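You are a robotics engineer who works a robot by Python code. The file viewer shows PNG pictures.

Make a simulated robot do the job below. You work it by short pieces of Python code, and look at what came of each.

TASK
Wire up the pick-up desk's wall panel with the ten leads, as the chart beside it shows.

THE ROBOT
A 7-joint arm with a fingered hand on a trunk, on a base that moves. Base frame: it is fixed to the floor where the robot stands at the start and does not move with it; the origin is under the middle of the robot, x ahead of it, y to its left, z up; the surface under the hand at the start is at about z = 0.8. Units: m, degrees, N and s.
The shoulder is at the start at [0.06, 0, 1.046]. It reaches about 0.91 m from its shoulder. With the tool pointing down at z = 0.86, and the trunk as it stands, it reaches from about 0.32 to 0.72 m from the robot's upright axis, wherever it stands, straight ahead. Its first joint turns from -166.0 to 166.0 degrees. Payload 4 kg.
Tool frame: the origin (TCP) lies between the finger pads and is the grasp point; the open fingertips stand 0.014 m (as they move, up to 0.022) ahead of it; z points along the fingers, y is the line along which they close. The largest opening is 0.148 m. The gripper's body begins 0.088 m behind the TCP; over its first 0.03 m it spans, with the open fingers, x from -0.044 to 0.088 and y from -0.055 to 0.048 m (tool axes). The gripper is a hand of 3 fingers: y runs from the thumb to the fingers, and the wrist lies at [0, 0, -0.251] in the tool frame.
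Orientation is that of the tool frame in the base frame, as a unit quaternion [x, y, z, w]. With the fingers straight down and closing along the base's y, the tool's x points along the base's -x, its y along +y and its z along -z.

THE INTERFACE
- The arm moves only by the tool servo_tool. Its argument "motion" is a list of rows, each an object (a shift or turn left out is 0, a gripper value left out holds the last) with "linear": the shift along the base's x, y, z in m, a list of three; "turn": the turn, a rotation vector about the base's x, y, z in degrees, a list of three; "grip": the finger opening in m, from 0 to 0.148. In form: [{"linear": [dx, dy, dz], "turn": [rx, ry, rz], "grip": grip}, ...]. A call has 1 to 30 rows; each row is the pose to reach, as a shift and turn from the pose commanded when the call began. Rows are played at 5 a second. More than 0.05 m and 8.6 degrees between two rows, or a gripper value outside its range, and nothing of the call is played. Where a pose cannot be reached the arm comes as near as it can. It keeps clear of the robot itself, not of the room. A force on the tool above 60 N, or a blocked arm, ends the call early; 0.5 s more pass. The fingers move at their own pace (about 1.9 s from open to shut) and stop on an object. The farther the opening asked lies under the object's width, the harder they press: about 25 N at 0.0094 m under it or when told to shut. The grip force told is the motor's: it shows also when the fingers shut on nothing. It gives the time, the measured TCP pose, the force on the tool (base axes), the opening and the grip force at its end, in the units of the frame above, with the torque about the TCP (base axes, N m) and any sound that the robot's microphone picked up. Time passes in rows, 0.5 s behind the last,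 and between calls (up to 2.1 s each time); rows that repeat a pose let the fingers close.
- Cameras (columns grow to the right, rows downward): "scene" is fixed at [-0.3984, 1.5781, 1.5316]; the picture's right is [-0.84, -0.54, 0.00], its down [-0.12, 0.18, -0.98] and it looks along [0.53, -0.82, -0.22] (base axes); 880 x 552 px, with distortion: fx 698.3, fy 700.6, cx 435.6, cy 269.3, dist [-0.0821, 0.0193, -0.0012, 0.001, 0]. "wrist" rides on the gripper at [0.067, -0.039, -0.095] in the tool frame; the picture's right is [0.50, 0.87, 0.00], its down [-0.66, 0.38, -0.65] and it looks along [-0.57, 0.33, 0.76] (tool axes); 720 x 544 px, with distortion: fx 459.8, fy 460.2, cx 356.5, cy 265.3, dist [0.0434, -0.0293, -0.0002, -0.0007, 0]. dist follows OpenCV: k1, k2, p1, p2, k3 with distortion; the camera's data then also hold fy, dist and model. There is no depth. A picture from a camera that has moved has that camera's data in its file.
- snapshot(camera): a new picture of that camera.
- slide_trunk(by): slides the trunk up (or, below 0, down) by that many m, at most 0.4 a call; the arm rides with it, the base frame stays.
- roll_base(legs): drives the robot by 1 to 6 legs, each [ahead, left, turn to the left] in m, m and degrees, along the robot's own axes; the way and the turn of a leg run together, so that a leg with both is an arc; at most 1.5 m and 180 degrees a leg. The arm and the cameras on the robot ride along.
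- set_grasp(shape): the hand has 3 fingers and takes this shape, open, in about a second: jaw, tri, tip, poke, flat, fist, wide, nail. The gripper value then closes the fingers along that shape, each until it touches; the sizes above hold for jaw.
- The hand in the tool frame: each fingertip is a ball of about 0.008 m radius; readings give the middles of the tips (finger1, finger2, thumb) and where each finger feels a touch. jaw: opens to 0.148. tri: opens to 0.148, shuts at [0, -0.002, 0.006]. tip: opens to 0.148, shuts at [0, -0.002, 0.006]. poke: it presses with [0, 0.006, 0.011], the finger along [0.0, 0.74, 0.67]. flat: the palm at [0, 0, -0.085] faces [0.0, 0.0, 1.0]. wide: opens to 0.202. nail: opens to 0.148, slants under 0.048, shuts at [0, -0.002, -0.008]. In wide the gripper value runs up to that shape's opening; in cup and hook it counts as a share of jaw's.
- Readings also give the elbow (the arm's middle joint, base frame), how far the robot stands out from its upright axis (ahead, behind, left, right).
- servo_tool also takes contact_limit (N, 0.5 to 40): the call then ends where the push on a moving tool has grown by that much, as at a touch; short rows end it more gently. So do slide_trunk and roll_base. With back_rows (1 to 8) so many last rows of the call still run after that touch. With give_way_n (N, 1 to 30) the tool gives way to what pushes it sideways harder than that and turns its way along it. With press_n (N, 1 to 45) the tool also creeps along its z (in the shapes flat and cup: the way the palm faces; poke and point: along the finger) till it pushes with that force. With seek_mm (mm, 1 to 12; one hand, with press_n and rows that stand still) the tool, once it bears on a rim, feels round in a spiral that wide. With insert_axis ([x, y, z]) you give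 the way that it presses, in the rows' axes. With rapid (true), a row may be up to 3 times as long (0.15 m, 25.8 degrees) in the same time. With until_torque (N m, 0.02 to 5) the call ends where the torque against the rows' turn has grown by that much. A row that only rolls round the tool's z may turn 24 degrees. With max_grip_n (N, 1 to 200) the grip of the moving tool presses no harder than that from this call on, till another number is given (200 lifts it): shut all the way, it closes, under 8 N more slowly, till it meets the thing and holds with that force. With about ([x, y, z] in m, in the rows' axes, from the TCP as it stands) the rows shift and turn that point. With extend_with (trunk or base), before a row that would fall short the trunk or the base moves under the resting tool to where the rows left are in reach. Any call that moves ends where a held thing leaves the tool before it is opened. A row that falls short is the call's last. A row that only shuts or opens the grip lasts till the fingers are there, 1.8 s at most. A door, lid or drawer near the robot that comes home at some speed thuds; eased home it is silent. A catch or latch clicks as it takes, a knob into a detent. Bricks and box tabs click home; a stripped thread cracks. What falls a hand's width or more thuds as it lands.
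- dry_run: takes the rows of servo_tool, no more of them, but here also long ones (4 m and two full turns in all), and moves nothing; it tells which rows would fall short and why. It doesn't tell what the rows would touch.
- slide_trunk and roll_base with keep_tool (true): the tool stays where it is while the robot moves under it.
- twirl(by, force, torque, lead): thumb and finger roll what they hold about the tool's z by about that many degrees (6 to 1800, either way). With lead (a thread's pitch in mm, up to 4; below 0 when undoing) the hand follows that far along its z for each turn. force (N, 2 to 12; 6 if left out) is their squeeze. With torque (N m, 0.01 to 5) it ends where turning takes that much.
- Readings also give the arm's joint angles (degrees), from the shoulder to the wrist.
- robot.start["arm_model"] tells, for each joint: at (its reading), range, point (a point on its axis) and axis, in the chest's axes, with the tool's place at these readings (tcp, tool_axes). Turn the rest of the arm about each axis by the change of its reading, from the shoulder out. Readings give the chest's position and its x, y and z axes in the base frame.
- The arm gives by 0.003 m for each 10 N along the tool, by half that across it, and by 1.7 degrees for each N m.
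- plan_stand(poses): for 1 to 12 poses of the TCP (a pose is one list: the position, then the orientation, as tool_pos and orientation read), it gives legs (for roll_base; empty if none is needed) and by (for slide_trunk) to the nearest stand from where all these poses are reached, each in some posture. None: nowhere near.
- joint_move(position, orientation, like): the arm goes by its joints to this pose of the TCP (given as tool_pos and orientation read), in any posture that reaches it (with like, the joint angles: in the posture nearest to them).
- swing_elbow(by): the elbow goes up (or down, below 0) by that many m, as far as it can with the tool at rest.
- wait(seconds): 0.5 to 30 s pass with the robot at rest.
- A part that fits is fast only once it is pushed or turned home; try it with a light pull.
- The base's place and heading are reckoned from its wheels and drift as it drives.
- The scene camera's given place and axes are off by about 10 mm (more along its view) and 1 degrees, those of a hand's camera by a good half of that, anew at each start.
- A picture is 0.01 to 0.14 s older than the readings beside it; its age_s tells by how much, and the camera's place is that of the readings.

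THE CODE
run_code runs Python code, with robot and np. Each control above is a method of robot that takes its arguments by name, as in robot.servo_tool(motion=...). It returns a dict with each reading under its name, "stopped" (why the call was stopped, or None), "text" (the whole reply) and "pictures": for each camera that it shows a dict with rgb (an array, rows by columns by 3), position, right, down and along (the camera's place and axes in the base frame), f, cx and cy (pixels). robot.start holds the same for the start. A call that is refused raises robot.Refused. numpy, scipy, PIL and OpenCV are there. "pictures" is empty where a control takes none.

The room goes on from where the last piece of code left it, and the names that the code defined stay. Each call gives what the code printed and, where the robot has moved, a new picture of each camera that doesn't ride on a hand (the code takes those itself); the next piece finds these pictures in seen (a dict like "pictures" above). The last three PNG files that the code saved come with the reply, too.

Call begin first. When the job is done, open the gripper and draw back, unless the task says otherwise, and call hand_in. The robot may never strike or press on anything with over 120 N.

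Request:
begin()

```text
The code runs in /workdir/runs/start0.
time: 0.0
tool_pos: [0.2617, -0.2183, 0.9889]
orientation: [0.001, 1.0, 0.0, 0.0]
contact_force: [0.9, -0.2, 0.1]
torque: [0.03, 0.0, -0.03]
finger_gap: 0.1481
gripper_force: 0.1
shape: jaw
fingertips: [[0.0712, 0.0415, 0.0057], [-0.0713, 0.0413, 0.007], [0.0009, -0.0815, 0.0055]]
joint angles: [18.1, -5.9, -27.7, 128.3, -3.2, 57.0, -133.9]
elbow: [0.0513, -0.0135, 1.3861]
trunk travel left (down, up): [-0.481, 0.109]
robot x, y, heading: [-0.0009, -0.0023, -0.1]
stands out: [0.343, 0.285, 0.326, 0.31]
chest position: [-0.0011, -0.0001, 1.0459]
chest axes: [[1.0, 0.0, 0.0], [0.0, 1.0, 0.0], [0.0, 0.0, 1.0]]
at 0 s; pictures: scene
```

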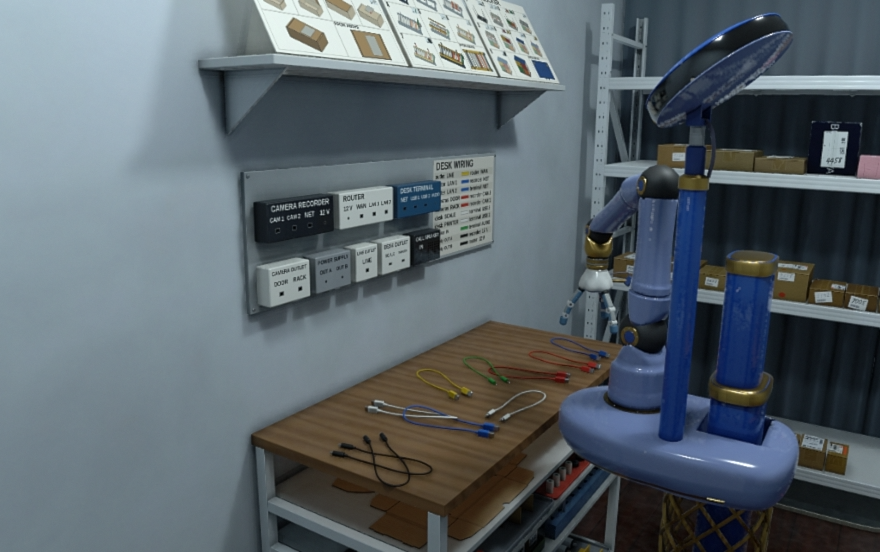

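```python
import pprint, time
s=robot.start
for k,v in s.items():
    if k!='pictures': print(k, v)
for k,v in s['pictures'].items():
    print(k,{a:(b if a!='rgb' else b.shape) for a,b in v.items()})
r=robot.snapshot(camera='wrist')
print(r['text'])
print({a:(b if a!='rgb' else b.shape) for a,b in r['pictures']['wrist'].items()})
from PIL import Image
Image.fromarray(r['pictures']['wrist']['rgb']).save('w.png')
Image.fromarray(s['pictures']['scene']['rgb']).crop((230,140,510,330)).resize((1400,950),Image.LANCZOS).save('s1.png')
Image.fromarray(s['pictures']['scene']['rgb']).crop((300,310,640,510)).resize((1360,800),Image.LANCZOS).save('s2.png')
```

```text
stopped None
text time: 0.0
tool_pos: [0.2617, -0.2183, 0.9889]
orientation: [0.001, 1.0, 0.0, 0.0]
contact_force: [0.9, -0.2, 0.1]
torque: [0.03, 0.0, -0.03]
finger_gap: 0.1481
gripper_force: 0.1
shape: jaw
fingertips: [[0.0712, 0.0415, 0.0057], [-0.0713, 0.0413, 0.007], [0.0009, -0.0815, 0.0055]]
joint angles: [18.1, -5.9, -27.7, 128.3, -3.2, 57.0, -133.9]
elbow: [0.0513, -0.0135, 1.3861]
trunk travel left (down, up): [-0.481, 0.109]
robot x, y, heading: [-0.0009, -0.0023, -0.1]
stands out: [0.343, 0.285, 0.326, 0.31]
chest position: [-0.0011, -0.0001, 1.0459]
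chest axes: [[1.0, 0.0, 0.0], [0.0, 1.0, 0.0], [0.0, 0.0, 1.0]]
time 0.0
tool_pos [0.2617, -0.2183, 0.9889]
orientation [0.001, 1.0, 0.0, 0.0]
contact_force [0.9, -0.2, 0.1]
torque [0.03, 0.0, -0.03]
finger_gap 0.1481
gripper_force 0.1
shape jaw
fingertips [[0.0712, 0.0415, 0.0057], [-0.0713, 0.0413, 0.007], [0.0009, -0.0815, 0.0055]]
joint angles [18.1, -5.9, -27.7, 128.3, -3.2, 57.0, -133.9]
elbow [0.0513, -0.0135, 1.3861]
trunk travel left (down, up) [-0.481, 0.109]
robot x, y, heading [-0.0009, -0.0023, -0.1]
stands out [0.343, 0.285, 0.326, 0.31]
chest position [-0.0011, -0.0001, 1.0459]
chest axes [[1.0, 0.0, 0.0], [0.0, 1.0, 0.0], [0.0, 0.0, 1.0]]
arm_model {'at': [18.12, -5.85, -27.71, 128.27, -3.25, 56.96, -133.94], 'range': [[-164.0, 164.0], [-84.0, 118.0], [-147.0, 147.0], [2.0, 147.0], [-164.0, 164.0], [-115.0, 115.0], [-172.0, 172.0]], 'point': [[0.06, 0.0, -0.1617], [0.06, 0.0, 0.0002], [0.0502, 0.0032, 0.1006], [0.0527, -0.0155, 0.3383], [0.128, -0.091, 0.3125], [0.2608, -0.2189, 0.1926], [0.2608, -0.2189, 0.1226]], 'axis': [[0.0, 0.0, -1.0], [0.311, 0.9504, 0.0], [-0.0969, 0.0317, 0.9948], [0.715, 0.6975, 0.0474], [0.6036, -0.5817, -0.5452], [0.6938, 0.7201, -0.0001], [0.0, -0.0001, -1.0]], 'slides': [False, False, False, False, False, False, False], 'tcp': [0.2608, -0.2189, -0.0581], 'tool_axes': [[-1.0, 0.0, 0.0], [0.0, 1.0, -0.0001], [0.0, -0.0001, -1.0]]}
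scene {'position': array([-0.3984,  1.5781,  1.5316]), 'right': array([-0.839 , -0.5441,  0.    ]), 'down': array([-0.1196,  0.1844, -0.9755]), 'along': array([ 0.5308, -0.8185, -0.2198]), 'f': 698.3, 'cx': 435.6, 'cy': 269.3, 'fy': 700.6, 'dist': array([-0.0821,  0.0193, -0.0012,  0.001 ,  0.    ]), 'model': 'radial', 'age_s': 0.112, 'rgb': (552, 880, 3)}
wrist {'position': array([ 0.1926, -0.2565,  1.0821]), 'right': array([-4.998e-01,  8.661e-01, -3.000e-04]), 'down': array([0.6551, 0.3782, 0.6541]), 'along': array([ 0.5666,  0.3266, -0.7564]), 'f': 459.8, 'cx': 356.5, 'cy': 265.3, 'fy': 460.2, 'dist': array([ 0.0434, -0.0293, -0.0002, -0.0007,  0.    ]), 'model': 'radial', 'age_s': 0.101, 'rgb': (544, 720, 3)}
taken
{'position': array([ 0.1926, -0.2565,  1.0821]), 'right': array([-4.998e-01,  8.661e-01, -3.000e-04]), 'down': array([0.6551, 0.3782, 0.6541]), 'along': array([ 0.5666,  0.3266, -0.7564]), 'f': 459.8, 'cx': 356.5, 'cy': 265.3, 'fy': 460.2, 'dist': array([ 0.0434, -0.0293, -0.0002, -0.0007,  0.    ]), 'model': 'radial', 'age_s': 0.101, 'rgb': (544, 720, 3)}
at 0 s; pictures: w.png, s1.png, s2.png
```

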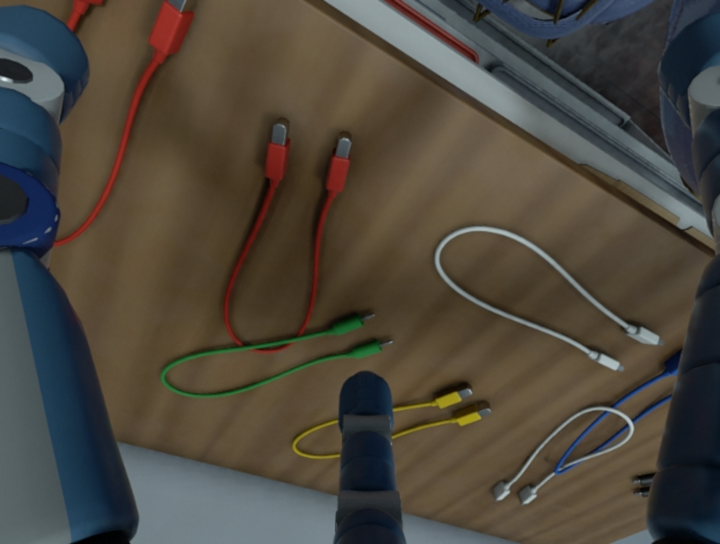

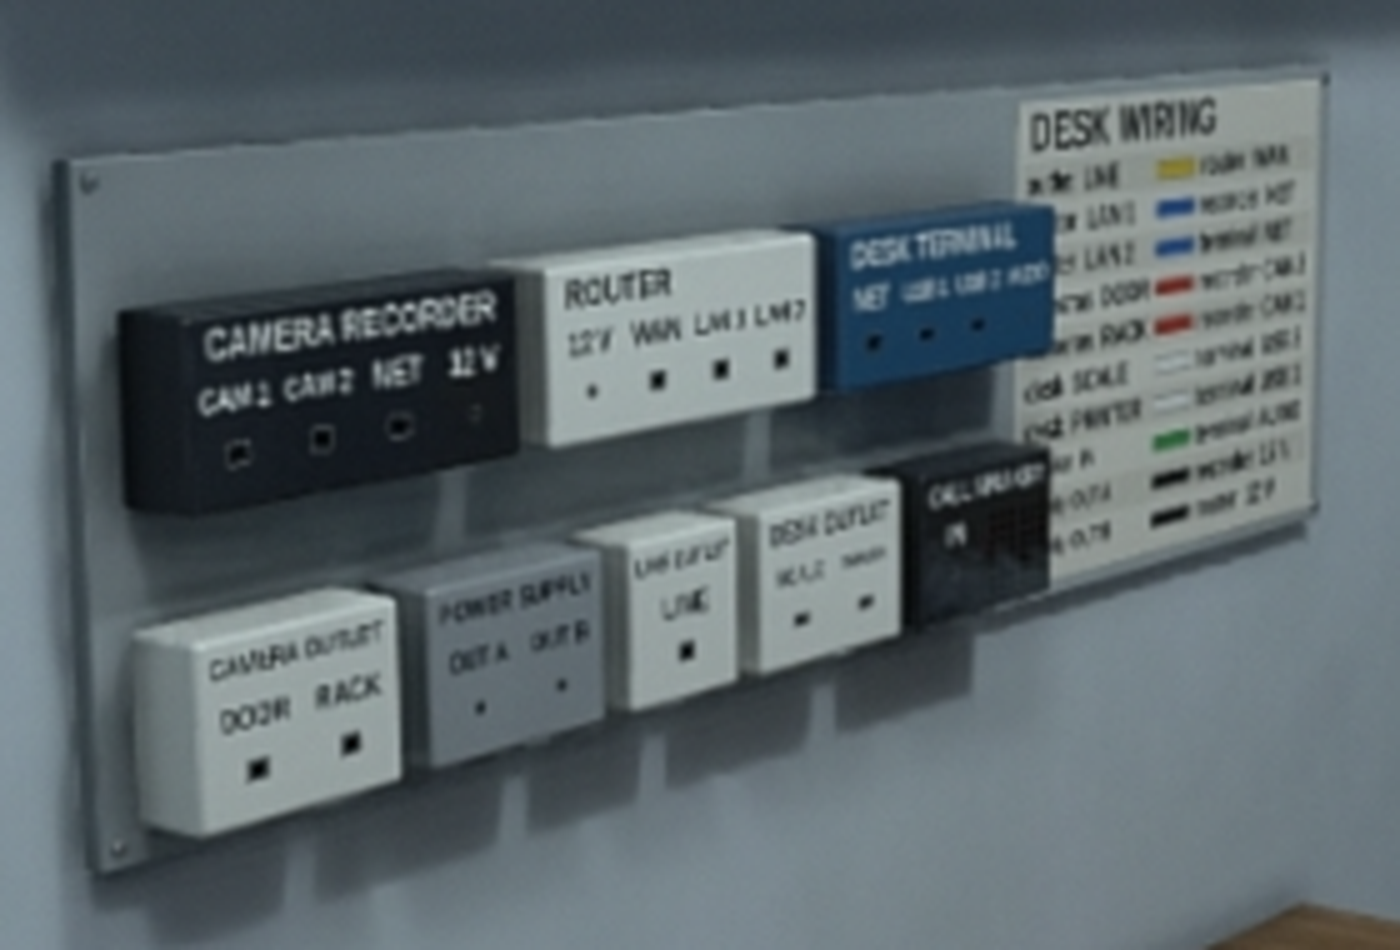

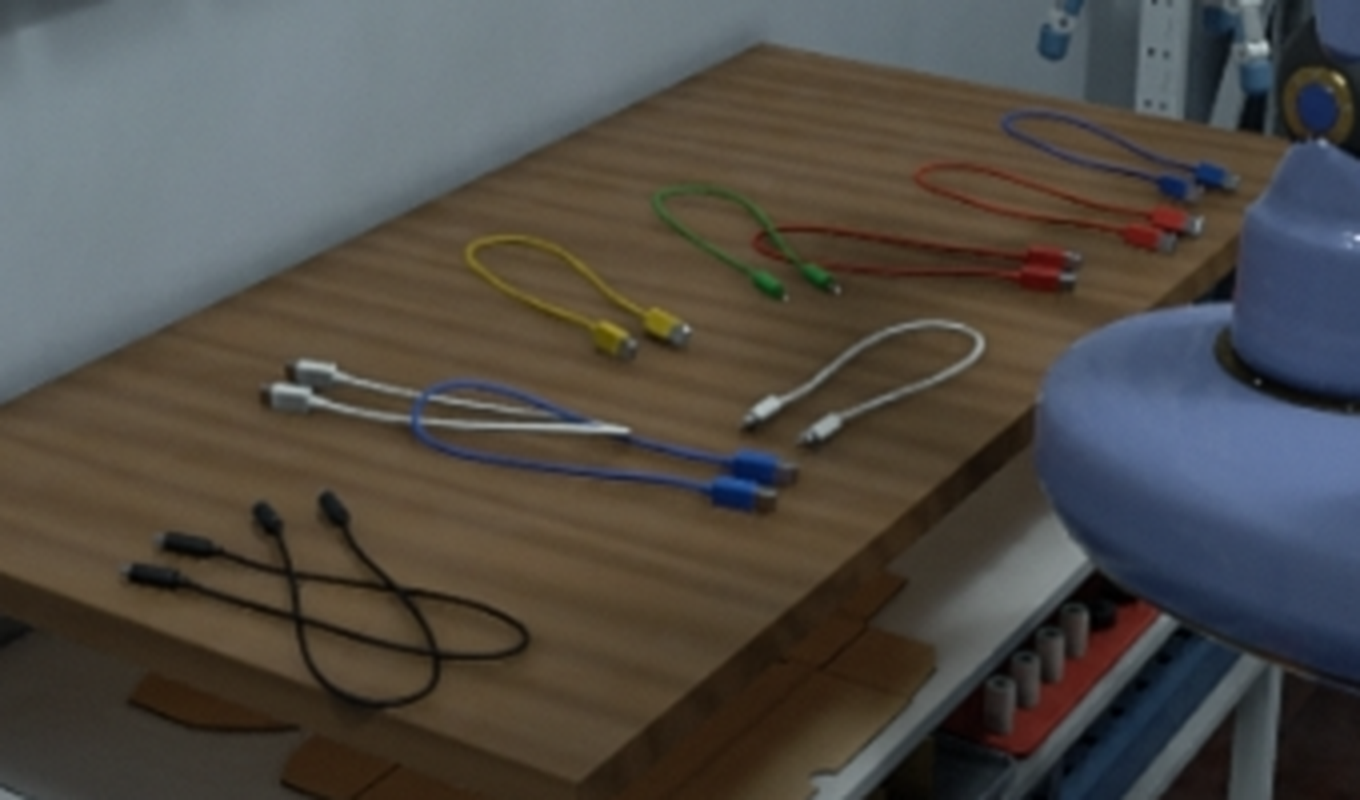

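```python
lib = r'''
import numpy as np, cv2, time, pickle
from PIL import Image, ImageDraw
from scipy.spatial.transform import Rotation as Rot
np.set_printoptions(precision=4, suppress=True, linewidth=160)
A=np.array
def unit(v): v=np.asarray(v,float); return v/np.linalg.norm(v)
def camK(p): return np.array([[p['f'],0,p['cx']],[0,p['fy'],p['cy']],[0,0,1.]])
def camR(p):
    M=np.stack([p['right'],p['down'],p['along']],1)
    u,_,vt=np.linalg.svd(M); return u@vt
def ray(p,uv):
    uv=np.asarray(uv,float).reshape(-1,1,2)
    n=cv2.undistortPointsIter(uv,camK(p),np.asarray(p['dist'],float),None,None,(3,50,1e-10)).reshape(-1,2) if hasattr(cv2,'undistortPointsIter') else cv2.undistortPoints(uv,camK(p),np.asarray(p['dist'],float)).reshape(-1,2)
    d=np.c_[n,np.ones(len(n))]@camR(p).T
    return d/np.linalg.norm(d,axis=1)[:,None]
def hit(p,uv,val,ax=2):
    d=ray(p,uv); o=A(p['position'])
    P=o+d*((val-o[ax])/d[:,ax])[:,None]
    return P[0] if np.ndim(uv)==1 else P
def proj(p,P):
    Q=(np.asarray(P,float).reshape(-1,3)-p['position'])@camR(p)
    x=Q[:,0]/Q[:,2]; y=Q[:,1]/Q[:,2]; k1,k2,p1,p2,k3=p['dist']
    r2=x*x+y*y; f=1+k1*r2+k2*r2*r2+k3*r2**3
    xd=x*f+2*p1*x*y+p2*(r2+2*x*x); yd=y*f+p1*(r2+2*y*y)+2*p2*x*y
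    uv=np.c_[p['f']*xd+p['cx'],p['fy']*yd+p['cy']]
    return uv[0] if np.ndim(P)==1 else uv
def tri(obs):
    M=np.zeros((3,3)); b=np.zeros(3)
    for p,uv in obs:
        d=ray(p,uv)[0]; N=np.eye(3)-np.outer(d,d); M+=N; b+=N@p['position']
    X=np.linalg.solve(M,b)
    return X,[np.round(proj(p,X)-uv,1) for p,uv in obs]
'''
open('lib0.py','w').write(lib); exec(lib)
sc0=robot.start['pictures']['scene']; w0=r['pictures']['wrist']
for uv in [(252,436),(447,503),(491,321),(600,375)]: print(uv,hit(sc0,uv,0.8))
for uv in [(310,0),(700,255),(120,440),(500,540)]: print(uv,hit(w0,uv,0.8))
print(tri([(sc0,(300+1068/4,310+258/4)),(w0,(282,125))]))
print(tri([(sc0,(300+1062/4,310+280/4)),(w0,(344,138))]))
print(tri([(sc0,(300+665/4,310+325/4)),(w0,(448,400))]))
print(tri([(sc0,(300+315/4,310+373/4)),(w0,(502,490))]))
```

```text
(252, 436) [0.7684 0.5656 0.8   ]
(447, 503) [0.2374 0.5576 0.8   ]
(491, 321) [ 0.743  -0.5477  0.8   ]
(600, 375) [ 0.2257 -0.2496  0.8   ]
(310, 0) [ 0.2534 -0.2503  0.8   ]
(700, 255) [0.2599 0.0936 0.8   ]
(120, 440) [ 0.7807 -0.2405  0.8   ]
(500, 540) [0.7999 0.3646 0.8   ]
(array([ 0.3251, -0.2353,  0.7885]), [array([-1.5, -0.9]), array([ 1.9, -7.6])])
(array([ 0.313 , -0.1952,  0.7873]), [array([-1.5, -0.9]), array([ 2.1, -7.4])])
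(array([0.5065, 0.0397, 0.7987]), [array([-2.1, -3.2]), array([ 2.7, -9.7])])
(array([0.65  , 0.2387, 0.7981]), [array([-0.9, -2. ]), array([ 0.8, -4.5])])
at 0 s; pictures: none, as the robot has not moved
```

```python
for uv in [(242,171),(495,153),(248,316),(493,243),(435,160),(436,257)]: print(uv,hit(sc0,uv,0.765,0))
for uv in [(277,231),(294,228),(310,225),(325,222),(348,218),(361,216),(374,214),(386,212),(405,208),(415,206),(426,205),(282,294),(300,289),(326,282),(342,277),(367,270),(390,264),(403,260)]: print(uv,hit(sc0,uv,0.72,0))
for uv in [(200,62),(275,58),(563,85),(230,133),(498,128)]: print(uv,hit(sc0,uv,0.77,0),hit(sc0,uv,0.6,0))
print([m for m in dir(robot) if not m.startswith('_')])
```

```text
(242, 171) [0.765  0.5484 1.4098]
(495, 153) [ 0.765  -0.5961  1.3919]
(248, 316) [0.765  0.5558 1.0888]
(493, 243) [ 0.765  -0.5929  1.0746]
(435, 160) [ 0.765  -0.2124  1.3891]
(436, 257) [ 0.765  -0.2182  1.0887]
(277, 231) [0.72   0.4973 1.2765]
(294, 228) [0.72   0.4441 1.2758]
(310, 225) [0.72   0.3913 1.2755]
(325, 222) [0.72   0.3392 1.2757]
(348, 218) [0.72   0.2541 1.2745]
(361, 216) [0.72   0.2028 1.2732]
(374, 214) [0.72   0.149  1.2718]
(386, 212) [0.72   0.097  1.2708]
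(405, 208) [0.72   0.0095 1.2716]
(415, 206) [ 0.72   -0.0393  1.2717]
(426, 205) [ 0.72   -0.0953  1.2684]
(282, 294) [0.72   0.4916 1.132 ]
(300, 289) [0.72   0.4334 1.1312]
(326, 282) [0.72   0.3431 1.1294]
(342, 277) [0.72   0.2834 1.13  ]
(367, 270) [0.72   0.1832 1.1289]
(390, 264) [0.72   0.0825 1.1265]
(403, 260) [0.72   0.0215 1.1269]
(200, 62) [0.77   0.6386 1.6319] [0.6    0.7753 1.6173]
(275, 58) [0.77   0.4319 1.6506] [0.6    0.5987 1.6332]
(563, 85) [ 0.77   -1.1895  1.642 ] [ 0.6    -0.7868  1.626 ]
(230, 133) [0.77   0.5713 1.4906] [0.6    0.7178 1.4966]
(498, 128) [ 0.77   -0.6246  1.4769] [ 0.6    -0.3041  1.4849]
['Refused', 'start']
at 0 s; pictures: none, as the robot has not moved
```

```python
lib1=r'''
LAST={}
def upd(r):
    global LAST
    if 'tool_pos' in r: LAST=r
    return r
def pos(): return A(LAST['tool_pos'],float)
def ori(): return Rot.from_quat(LAST['orientation']).as_matrix()
def tips(r=None):
    r=r or LAST
    return A(r['fingertips'])
def snap(cam='wrist'):
    return robot.snapshot(camera=cam)['pictures'][cam]
def save(p,name,box=None,scale=1,gamma=1):
    im=p['rgb'] if isinstance(p,dict) else p
    if gamma!=1: im=(255*(im/255.)**gamma).astype(np.uint8)
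    im=Image.fromarray(im)
    if box is not None: im=im.crop([int(b) for b in box])
    if scale!=1: im=im.resize((int(im.width*scale),int(im.height*scale)),Image.BICUBIC)
    if name: im.save(name)
    return im
def mosaic(ims,name,cols=2):
    ims=[Image.fromarray(i['rgb']) if isinstance(i,dict) else (Image.fromarray(i) if isinstance(i,np.ndarray) else i) for i in ims]
    w=max(i.width for i in ims); h=max(i.height for i in ims); rows=(len(ims)+cols-1)//cols
    M=Image.new('RGB',(w*cols,h*rows))
    for k,i in enumerate(ims): M.paste(i,((k%cols)*w,(k//cols)*h))
    M.save(name)
'''
open('lib1.py','w').write(lib1); exec(lib1)
ims=[]
for sh in ['jaw','tip','nail']:
    r=upd(robot.set_grasp(shape=sh))
    print(sh,r['fingertips'],r['finger_gap'])
    for g in [0.06,0.03,0.015,0.006]:
        r=upd(robot.servo_tool(motion=[{'grip':g}]*2))
        print(' ',g,r['fingertips'],r['finger_gap'],r['time'])
        if g in (0.03,0.015): ims.append(snap())
print(r['text'])
mosaic(ims,'m.png',2)
```

```text
jaw [[0.0712, 0.0415, 0.0057], [-0.0713, 0.0413, 0.007], [0.0009, -0.0815, 0.0055]] 0.1481
  0.06 [[0.0321, 0.0175, 0.0053], [-0.0322, 0.0178, 0.0065], [0.0003, -0.0376, 0.0064]] 0.0582 3.4
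  0.03 [[0.0182, 0.0116, 0.0069], [-0.0189, 0.0104, 0.0061], [-0.0006, -0.0223, 0.006]] 0.0292 4.8
  0.015 [[0.0127, 0.0073, 0.0064], [-0.0124, 0.0073, 0.0062], [-0.0003, -0.0151, 0.0059]] 0.0147 5.8
  0.006 [[0.0078, 0.0034, 0.0046], [-0.0073, 0.0046, 0.0047], [-0.0002, -0.0096, 0.005]] 0.0058 7.2
tip [[0.0699, 0.0397, 0.0066], [-0.0705, 0.0398, 0.0064], [0.0003, -0.0806, 0.0071]] 0.1428
  0.06 [[0.0319, 0.0186, 0.006], [-0.0321, 0.0194, 0.0057], [-0.0002, -0.0383, 0.0055]] 0.0599 10.6
  0.03 [[0.0204, 0.0115, 0.0061], [-0.0195, 0.0106, 0.006], [0.0005, -0.0228, 0.0057]] 0.0291 12.2
  0.015 [[0.0091, 0.0046, 0.0035], [-0.0077, 0.0055, 0.0034], [-0.0007, -0.0111, 0.0036]] 0.0147 13.4
  0.006 [[0.0079, 0.0041, 0.0053], [-0.0082, 0.004, 0.0057], [-0.0005, -0.01, 0.0048]] 0.0067 14.8
nail [[0.0691, 0.0405, 0.007], [-0.0694, 0.0397, 0.0073], [-0.0003, -0.0804, 0.0064]] 0.1388
  0.06 [[0.0286, 0.0172, -0.0016], [-0.0292, 0.0171, -0.0025], [0.0002, -0.0346, -0.0012]] 0.0582 18.1
  0.03 [[0.02, 0.0111, -0.009], [-0.0202, 0.012, -0.009], [0.0005, -0.0231, -0.0077]] 0.03 19.6
  0.015 [[0.0124, 0.0064, -0.0089], [-0.0111, 0.0063, -0.0094], [-0.0003, -0.0148, -0.0094]] 0.0146 20.9
  0.006 [[0.0097, 0.0055, -0.0085], [-0.0099, 0.0053, -0.0078], [-0.0003, -0.0114, -0.0089]] 0.0066 22.2
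time: 22.2
tool_pos: [0.2617, -0.2183, 0.9889]
orientation: [0.001, 1.0, 0.0, 0.0]
contact_force: [0.2, -0.1, 1.4]
mean force: [-0.14, -0.06, -0.32]
torque: [0.03, -0.02, 0.02]
finger_gap: 0.0066
gripper_force: 0.0
shape: nail
fingertips: [[0.0097, 0.0055, -0.0085], [-0.0099, 0.0053, -0.0078], [-0.0003, -0.0114, -0.0089]]
joint angles: [18.1, -5.9, -27.7, 128.3, -3.2, 57.0, -133.9]
elbow: [0.0513, -0.0135, 1.3861]
joints allow a turn about the tool's z of: [310.0, -40.0]
trunk travel left (down, up): [-0.481, 0.109]
robot x, y, heading: [-0.0009, -0.0023, -0.1]
stands out: [0.322, 0.285, 0.326, 0.285]
chest position: [-0.0011, -0.0001, 1.0459]
chest axes: [[1.0, 0.0, 0.0], [0.0, 1.0, 0.0], [0.0, 0.0, 1.0]]
at 22 s; pictures: scene, m.png
```

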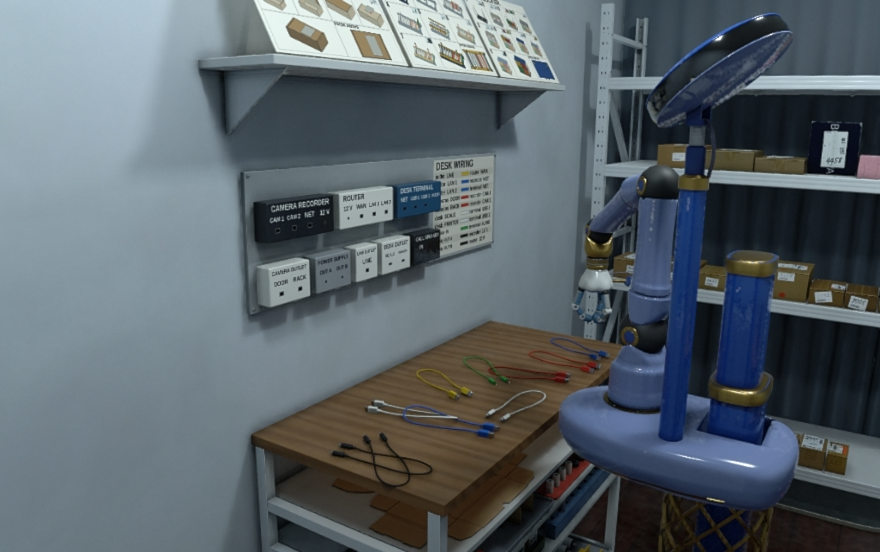

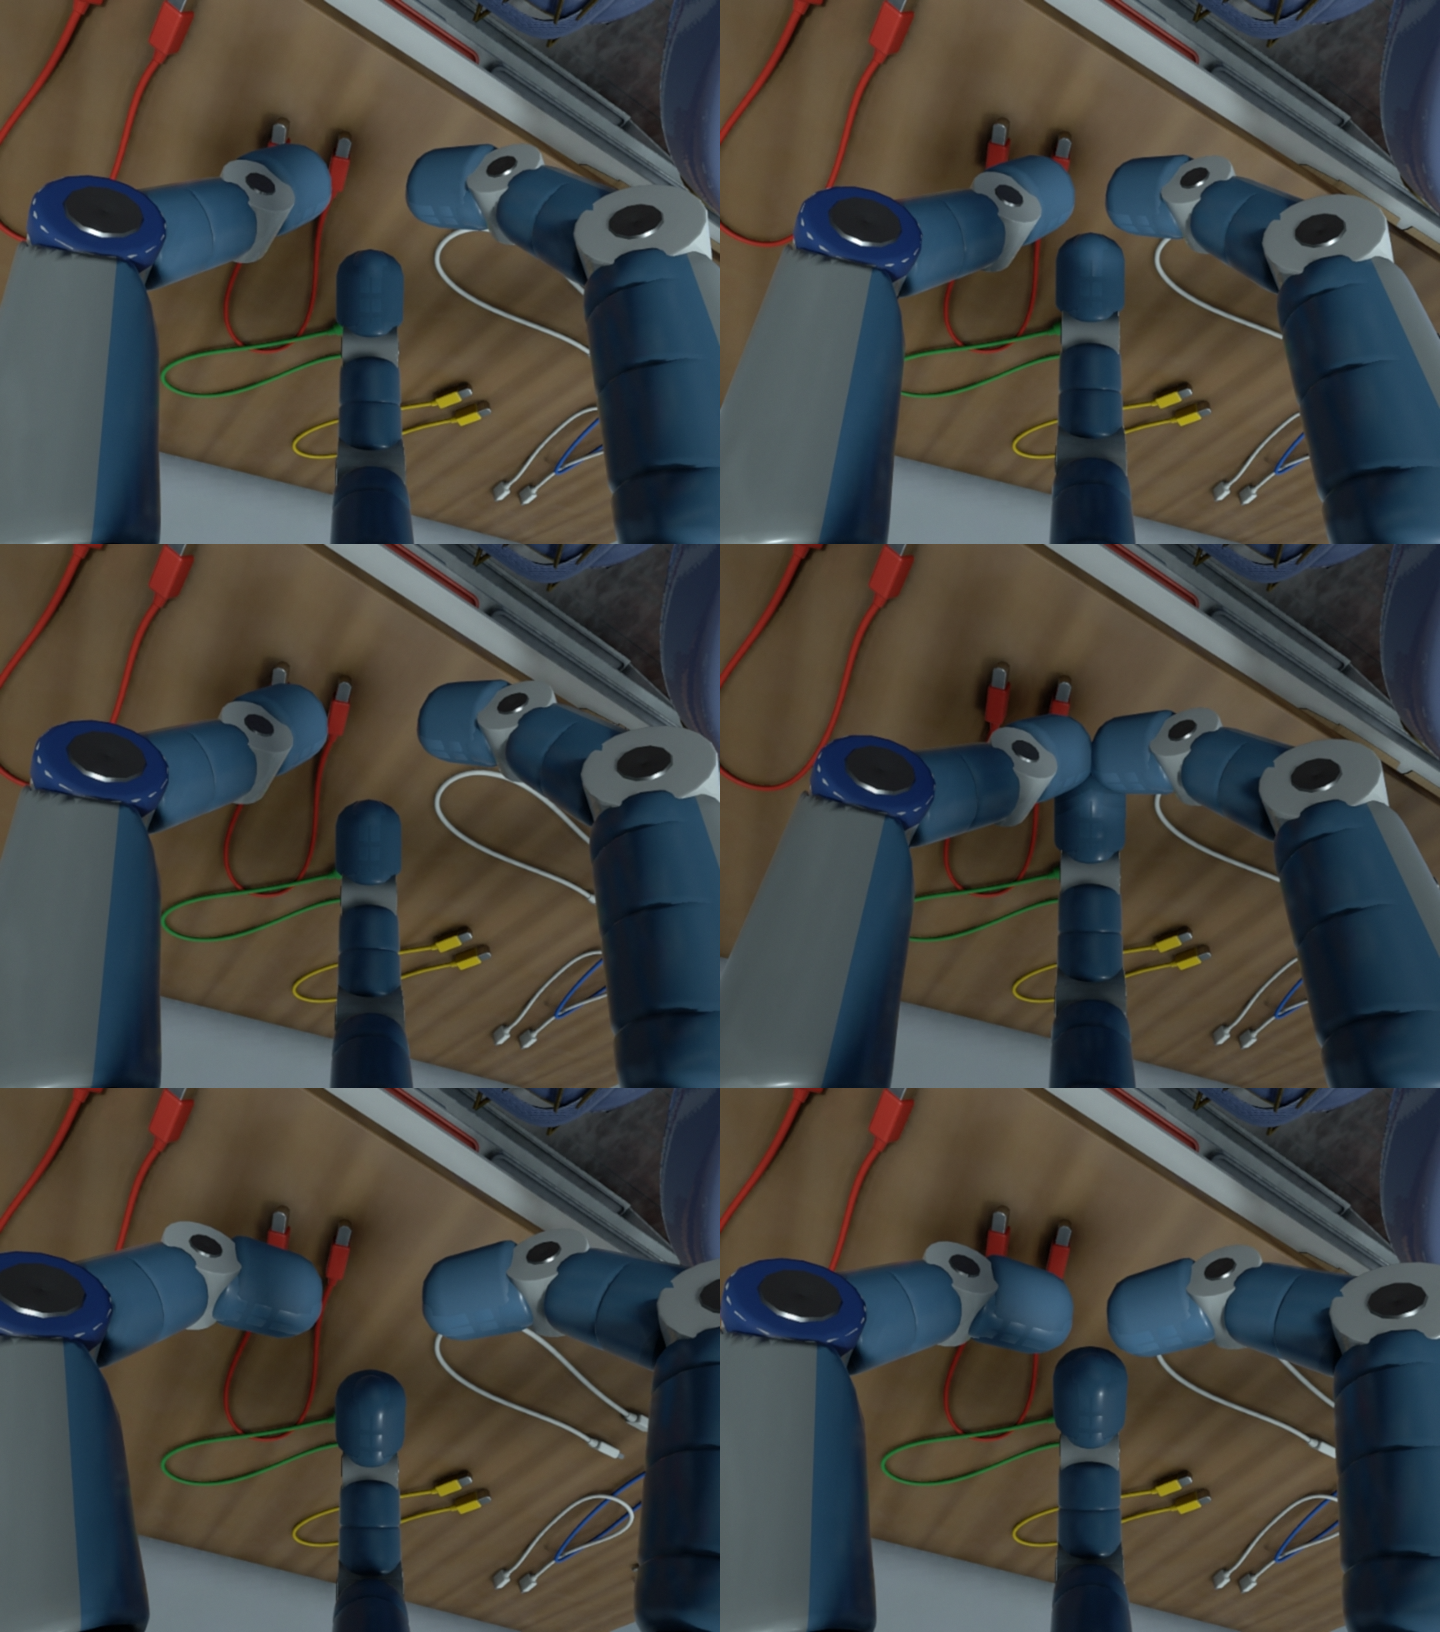

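```python
lib2=r'''
# wrist camera in tool frame (nominal, from the start reading)
_p=robot.start['pictures']['wrist']; _R0=A(robot.start['arm_model']['tool_axes']).T
CAM_R=np.stack([[0.5,0.8660,0.0],[-0.6551,0.3782,-0.6541],[-0.5666,0.3271,0.7564]],1)
_u,_,_vt=np.linalg.svd(CAM_R); CAM_R=_u@_vt
CAM_T=A([0.0675,-0.039,-0.095])
def rv(v): return Rot.from_rotvec(np.radians(np.asarray(v,float))).as_matrix()
def tov(R): return np.degrees(Rot.from_matrix(R).as_rotvec())
def rows_to(p1,R1,p0=None,R0=None,step=0.04,astep=7.0,grip=None,via=None):
    p0=pos() if p0 is None else p0; R0=ori() if R0 is None else R0
    d=A(p1,float)-p0; w=tov(R1@R0.T)
    n=int(max(1,np.ceil(np.linalg.norm(d)/step),np.ceil(np.linalg.norm(w)/astep)))
    return d,w,n
def brief(r):
    s='t=%.0f pos=%s F=%s gap=%.4f gf=%.1f'%(r['time'],r['tool_pos'],r.get('mean force',r['contact_force']),r['finger_gap'],r['gripper_force'])
    if r.get('stopped'): s+=' STOPPED: '+str(r['stopped'])
    known=('time','tool_pos','orientation','contact_force','mean force','torque','finger_gap','gripper_force','shape','fingertips','joint angles','elbow','joints allow','trunk travel','robot x','stands out','chest ')
    ex=[l for l in r['text'].split('\n') if l.strip() and not l.startswith(known)]
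    if ex: s+=' | '+' | '.join(ex)
    return s
def servo(rows,v=True,**kw):
    r=upd(robot.servo_tool(motion=rows,**kw))
    if v or r.get('stopped'): print(brief(r))
    return r
def move(p1=None,R1=None,grip=None,step=0.04,astep=7.0,v=False,hold=0,**kw):
    p1=pos() if p1 is None else A(p1,float); R1=ori() if R1 is None else R1
    while True:
        d,w,n=rows_to(p1,R1,step=step,astep=astep)
        m=min(n,30-hold)
        rows=[{'linear':list(map(float,d*k/n)),'turn':list(map(float,w*k/n))} for k in range(1,m+1)]
        if m==n: rows+= [dict(rows[-1]) for _ in range(hold)]
        if grip is not None:
            for q in rows: q['grip']=float(grip)
        r=servo(rows,v=v,**kw)
        if r.get('stopped') or m==n: break
    e=np.linalg.norm(pos()-p1); ea=np.linalg.norm(tov(R1@ori().T))
    if not r.get('stopped') and (e>0.004 or ea>2): print('MISS %.4f m %.1f deg'%(e,ea),brief(r),r['joint angles'])
    return r
def dry(p1,R1):
    d,w,n=rows_to(p1,R1,step=0.05,astep=10); n=min(n,30)
    return robot.dry_run(motion=[{'linear':list(map(float,d*k/n)),'turn':list(map(float,w*k/n))} for k in range(1,n+1)])['text']
def campose(c,along,down):
    al=unit(along); dn=A(down,float); dn=unit(dn-al*(dn@al)); rt=np.cross(dn,al)
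    R=np.stack([rt,dn,al],1)@CAM_R.T
    return A(c,float)-R@CAM_T,R
def quat(R): return [float(x) for x in Rot.from_matrix(R).as_quat()]
def shot():
    p=dict(snap()); p['tp']=pos(); p['tR']=ori(); p['tips']=tips(); return p
'''
open('lib2.py','w').write(lib2); exec(lib2)
print(ori().T@(w0['position']-pos()), ori().T@camR(w0))
r=upd(robot.set_grasp(shape='jaw'))
p,R=campose([0.42,-0.40,1.22],[1,0,0],[0,0,1]); print(p,R)
print(dry(p,R))
```

```text
[ 0.069  -0.0383 -0.0932] [[ 0.5015 -0.6543 -0.566 ]
 [ 0.8652  0.3795  0.3278]
 [ 0.0003 -0.6541  0.7564]]
[ 0.5429 -0.4     1.2168] [[-0.5665  0.3271  0.7564]
 [ 0.5     0.866   0.    ]
 [-0.655   0.3782 -0.6541]]
every row is in reach
fingertips at the last pose, as now bent (base frame): [[0.52, -0.331, 1.181], [0.599, -0.401, 1.273], [0.52, -0.47, 1.182]]
at 23 s; pictures: scene
```

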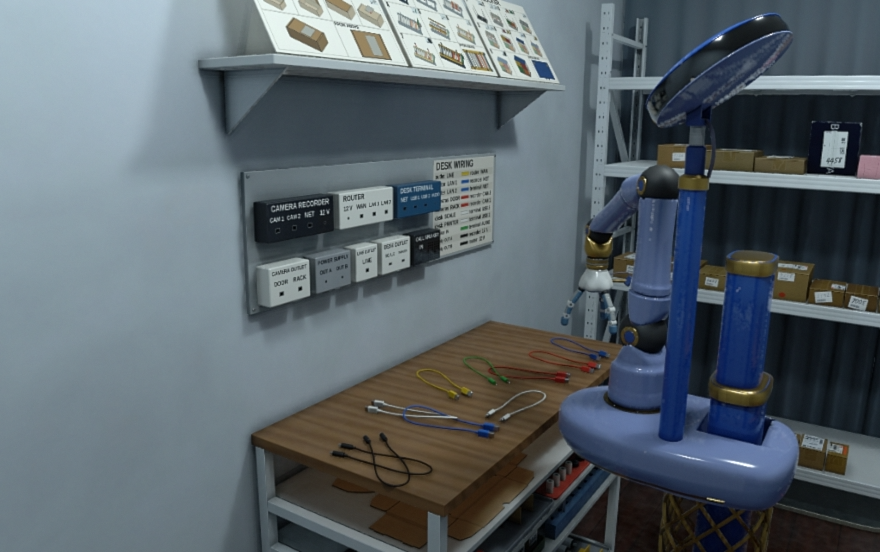

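```python
p,R=campose([0.42,-0.40,1.29],[1,0,0],[0,0,1])
r=move(p,R,v=True); print(r['joint angles'])
c1=shot()
print(c1['tR'].T@(c1['position']-c1['tp']))
Image.fromarray(c1['rgb'][::-1,::-1]).resize((1440,1088),Image.BICUBIC).save('w.png')
```

```text
t=26 pos=[0.5431, -0.4008, 1.2849] F=[-1.2, 0.2, -0.2] gap=0.1467 gf=0.1
[40.4, 31.7, -30.1, 43.1, 58.2, 82.1, -117.6]
[ 0.0669 -0.0396 -0.0953]
at 26 s; pictures: scene, w.png
```

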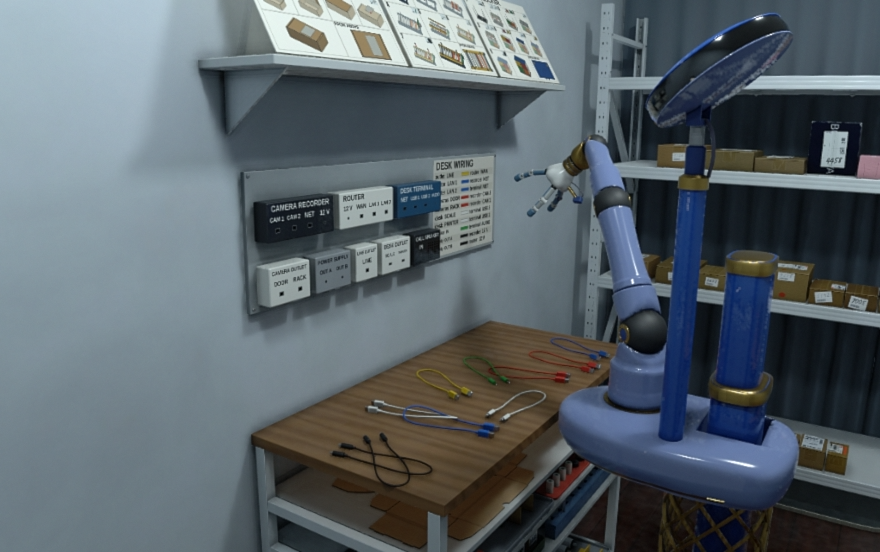

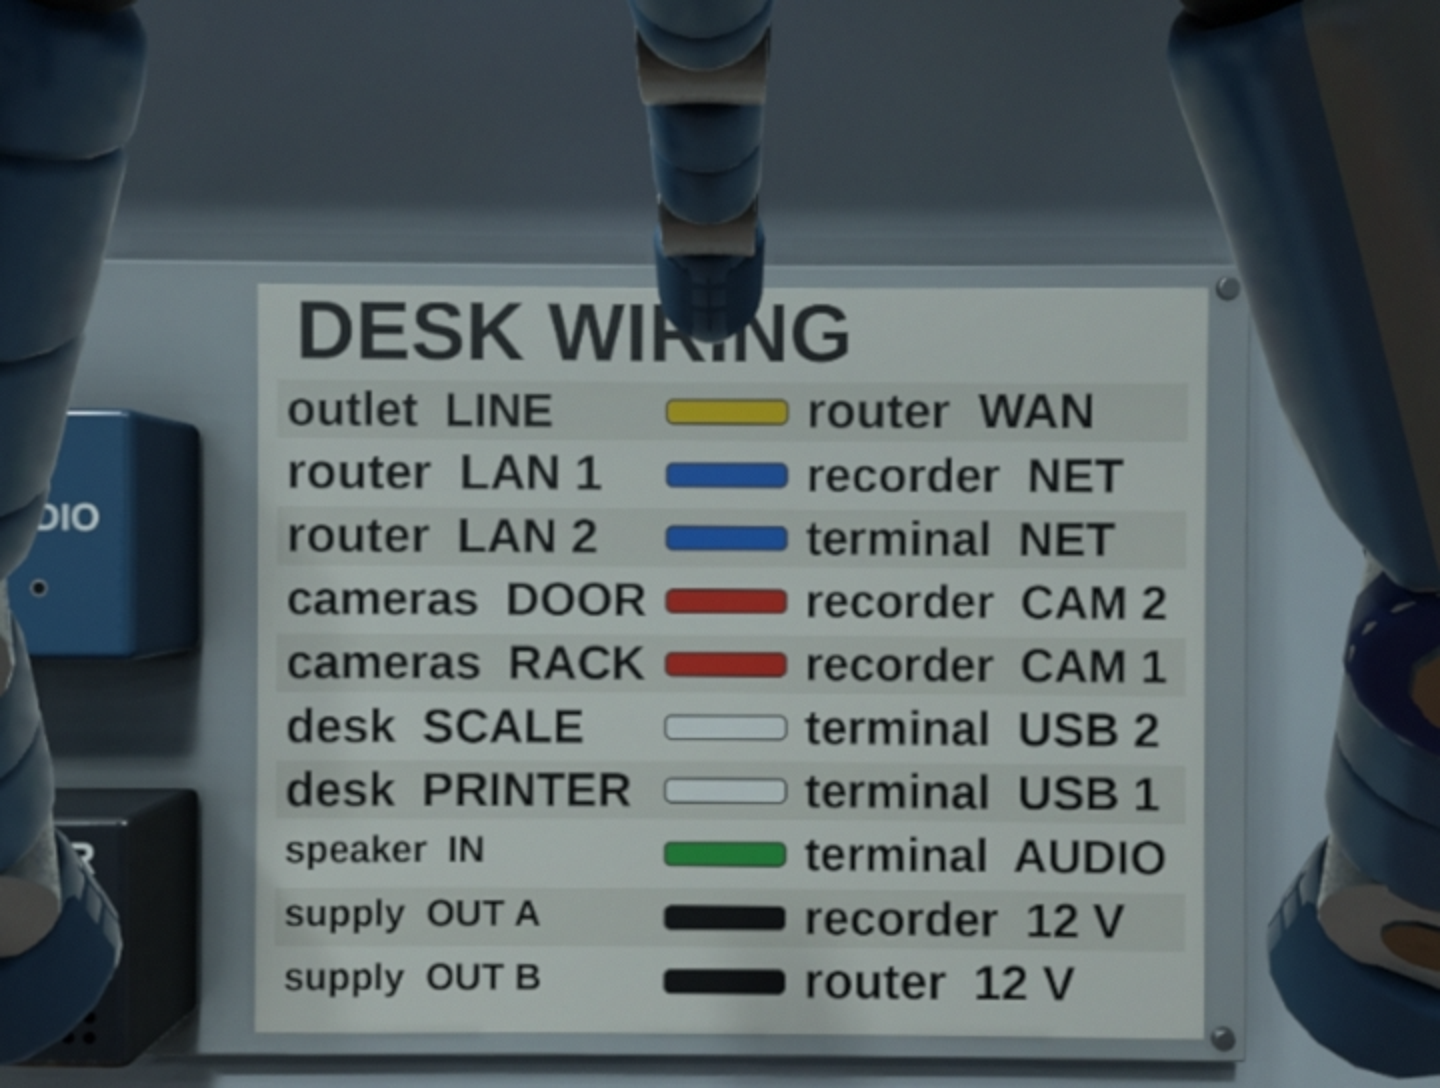

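```python
SC=[]
for y in [-0.1,0.05,0.2,0.35,0.47]:
    p,R=campose([0.44,y,1.215],[1,0,0],[0,0,1])
    r=move(p,R,hold=1); print(r['joint angles'],r['chest position'])
    SC.append(shot()); print(SC[-1]['tR'].T@(SC[-1]['position']-SC[-1]['tp']), pos()-p)
mosaic([s['rgb'][::-1,::-1] for s in SC],'m.png',2)
```

```text
[3.0, -5.9, -13.4, 103.5, 19.6, 35.9, -88.0] [-0.0011, -0.0002, 1.0459]
[ 0.068  -0.0397 -0.097 ] [0.0004 0.0001 0.0014]
[1.5, -7.9, 9.4, 105.9, -9.4, 33.4, -46.0] [-0.001, -0.0002, 1.0459]
[ 0.0687 -0.0394 -0.0944] [-0.0023 -0.0006  0.0012]
[-5.6, 2.2, 27.7, 95.4, -36.5, 44.7, -9.9] [-0.0009, 0.0001, 1.0459]
[ 0.0677 -0.0384 -0.0942] [ 0.0001  0.0021 -0.0021]
[-26.4, 21.9, 32.0, 72.0, -55.6, 65.4, 7.4] [-0.0012, -0.0002, 1.0459]
[ 0.0697 -0.0377 -0.0937] [-0.0012  0.0001  0.002 ]
[-46.8, 44.8, 29.0, 33.9, -63.9, 79.8, 1.2] [-0.0011, -0.0, 1.0459]
[ 0.0683 -0.0391 -0.0942] [ 0.0023 -0.0008 -0.0008]
at 34 s; pictures: scene, m.png
```

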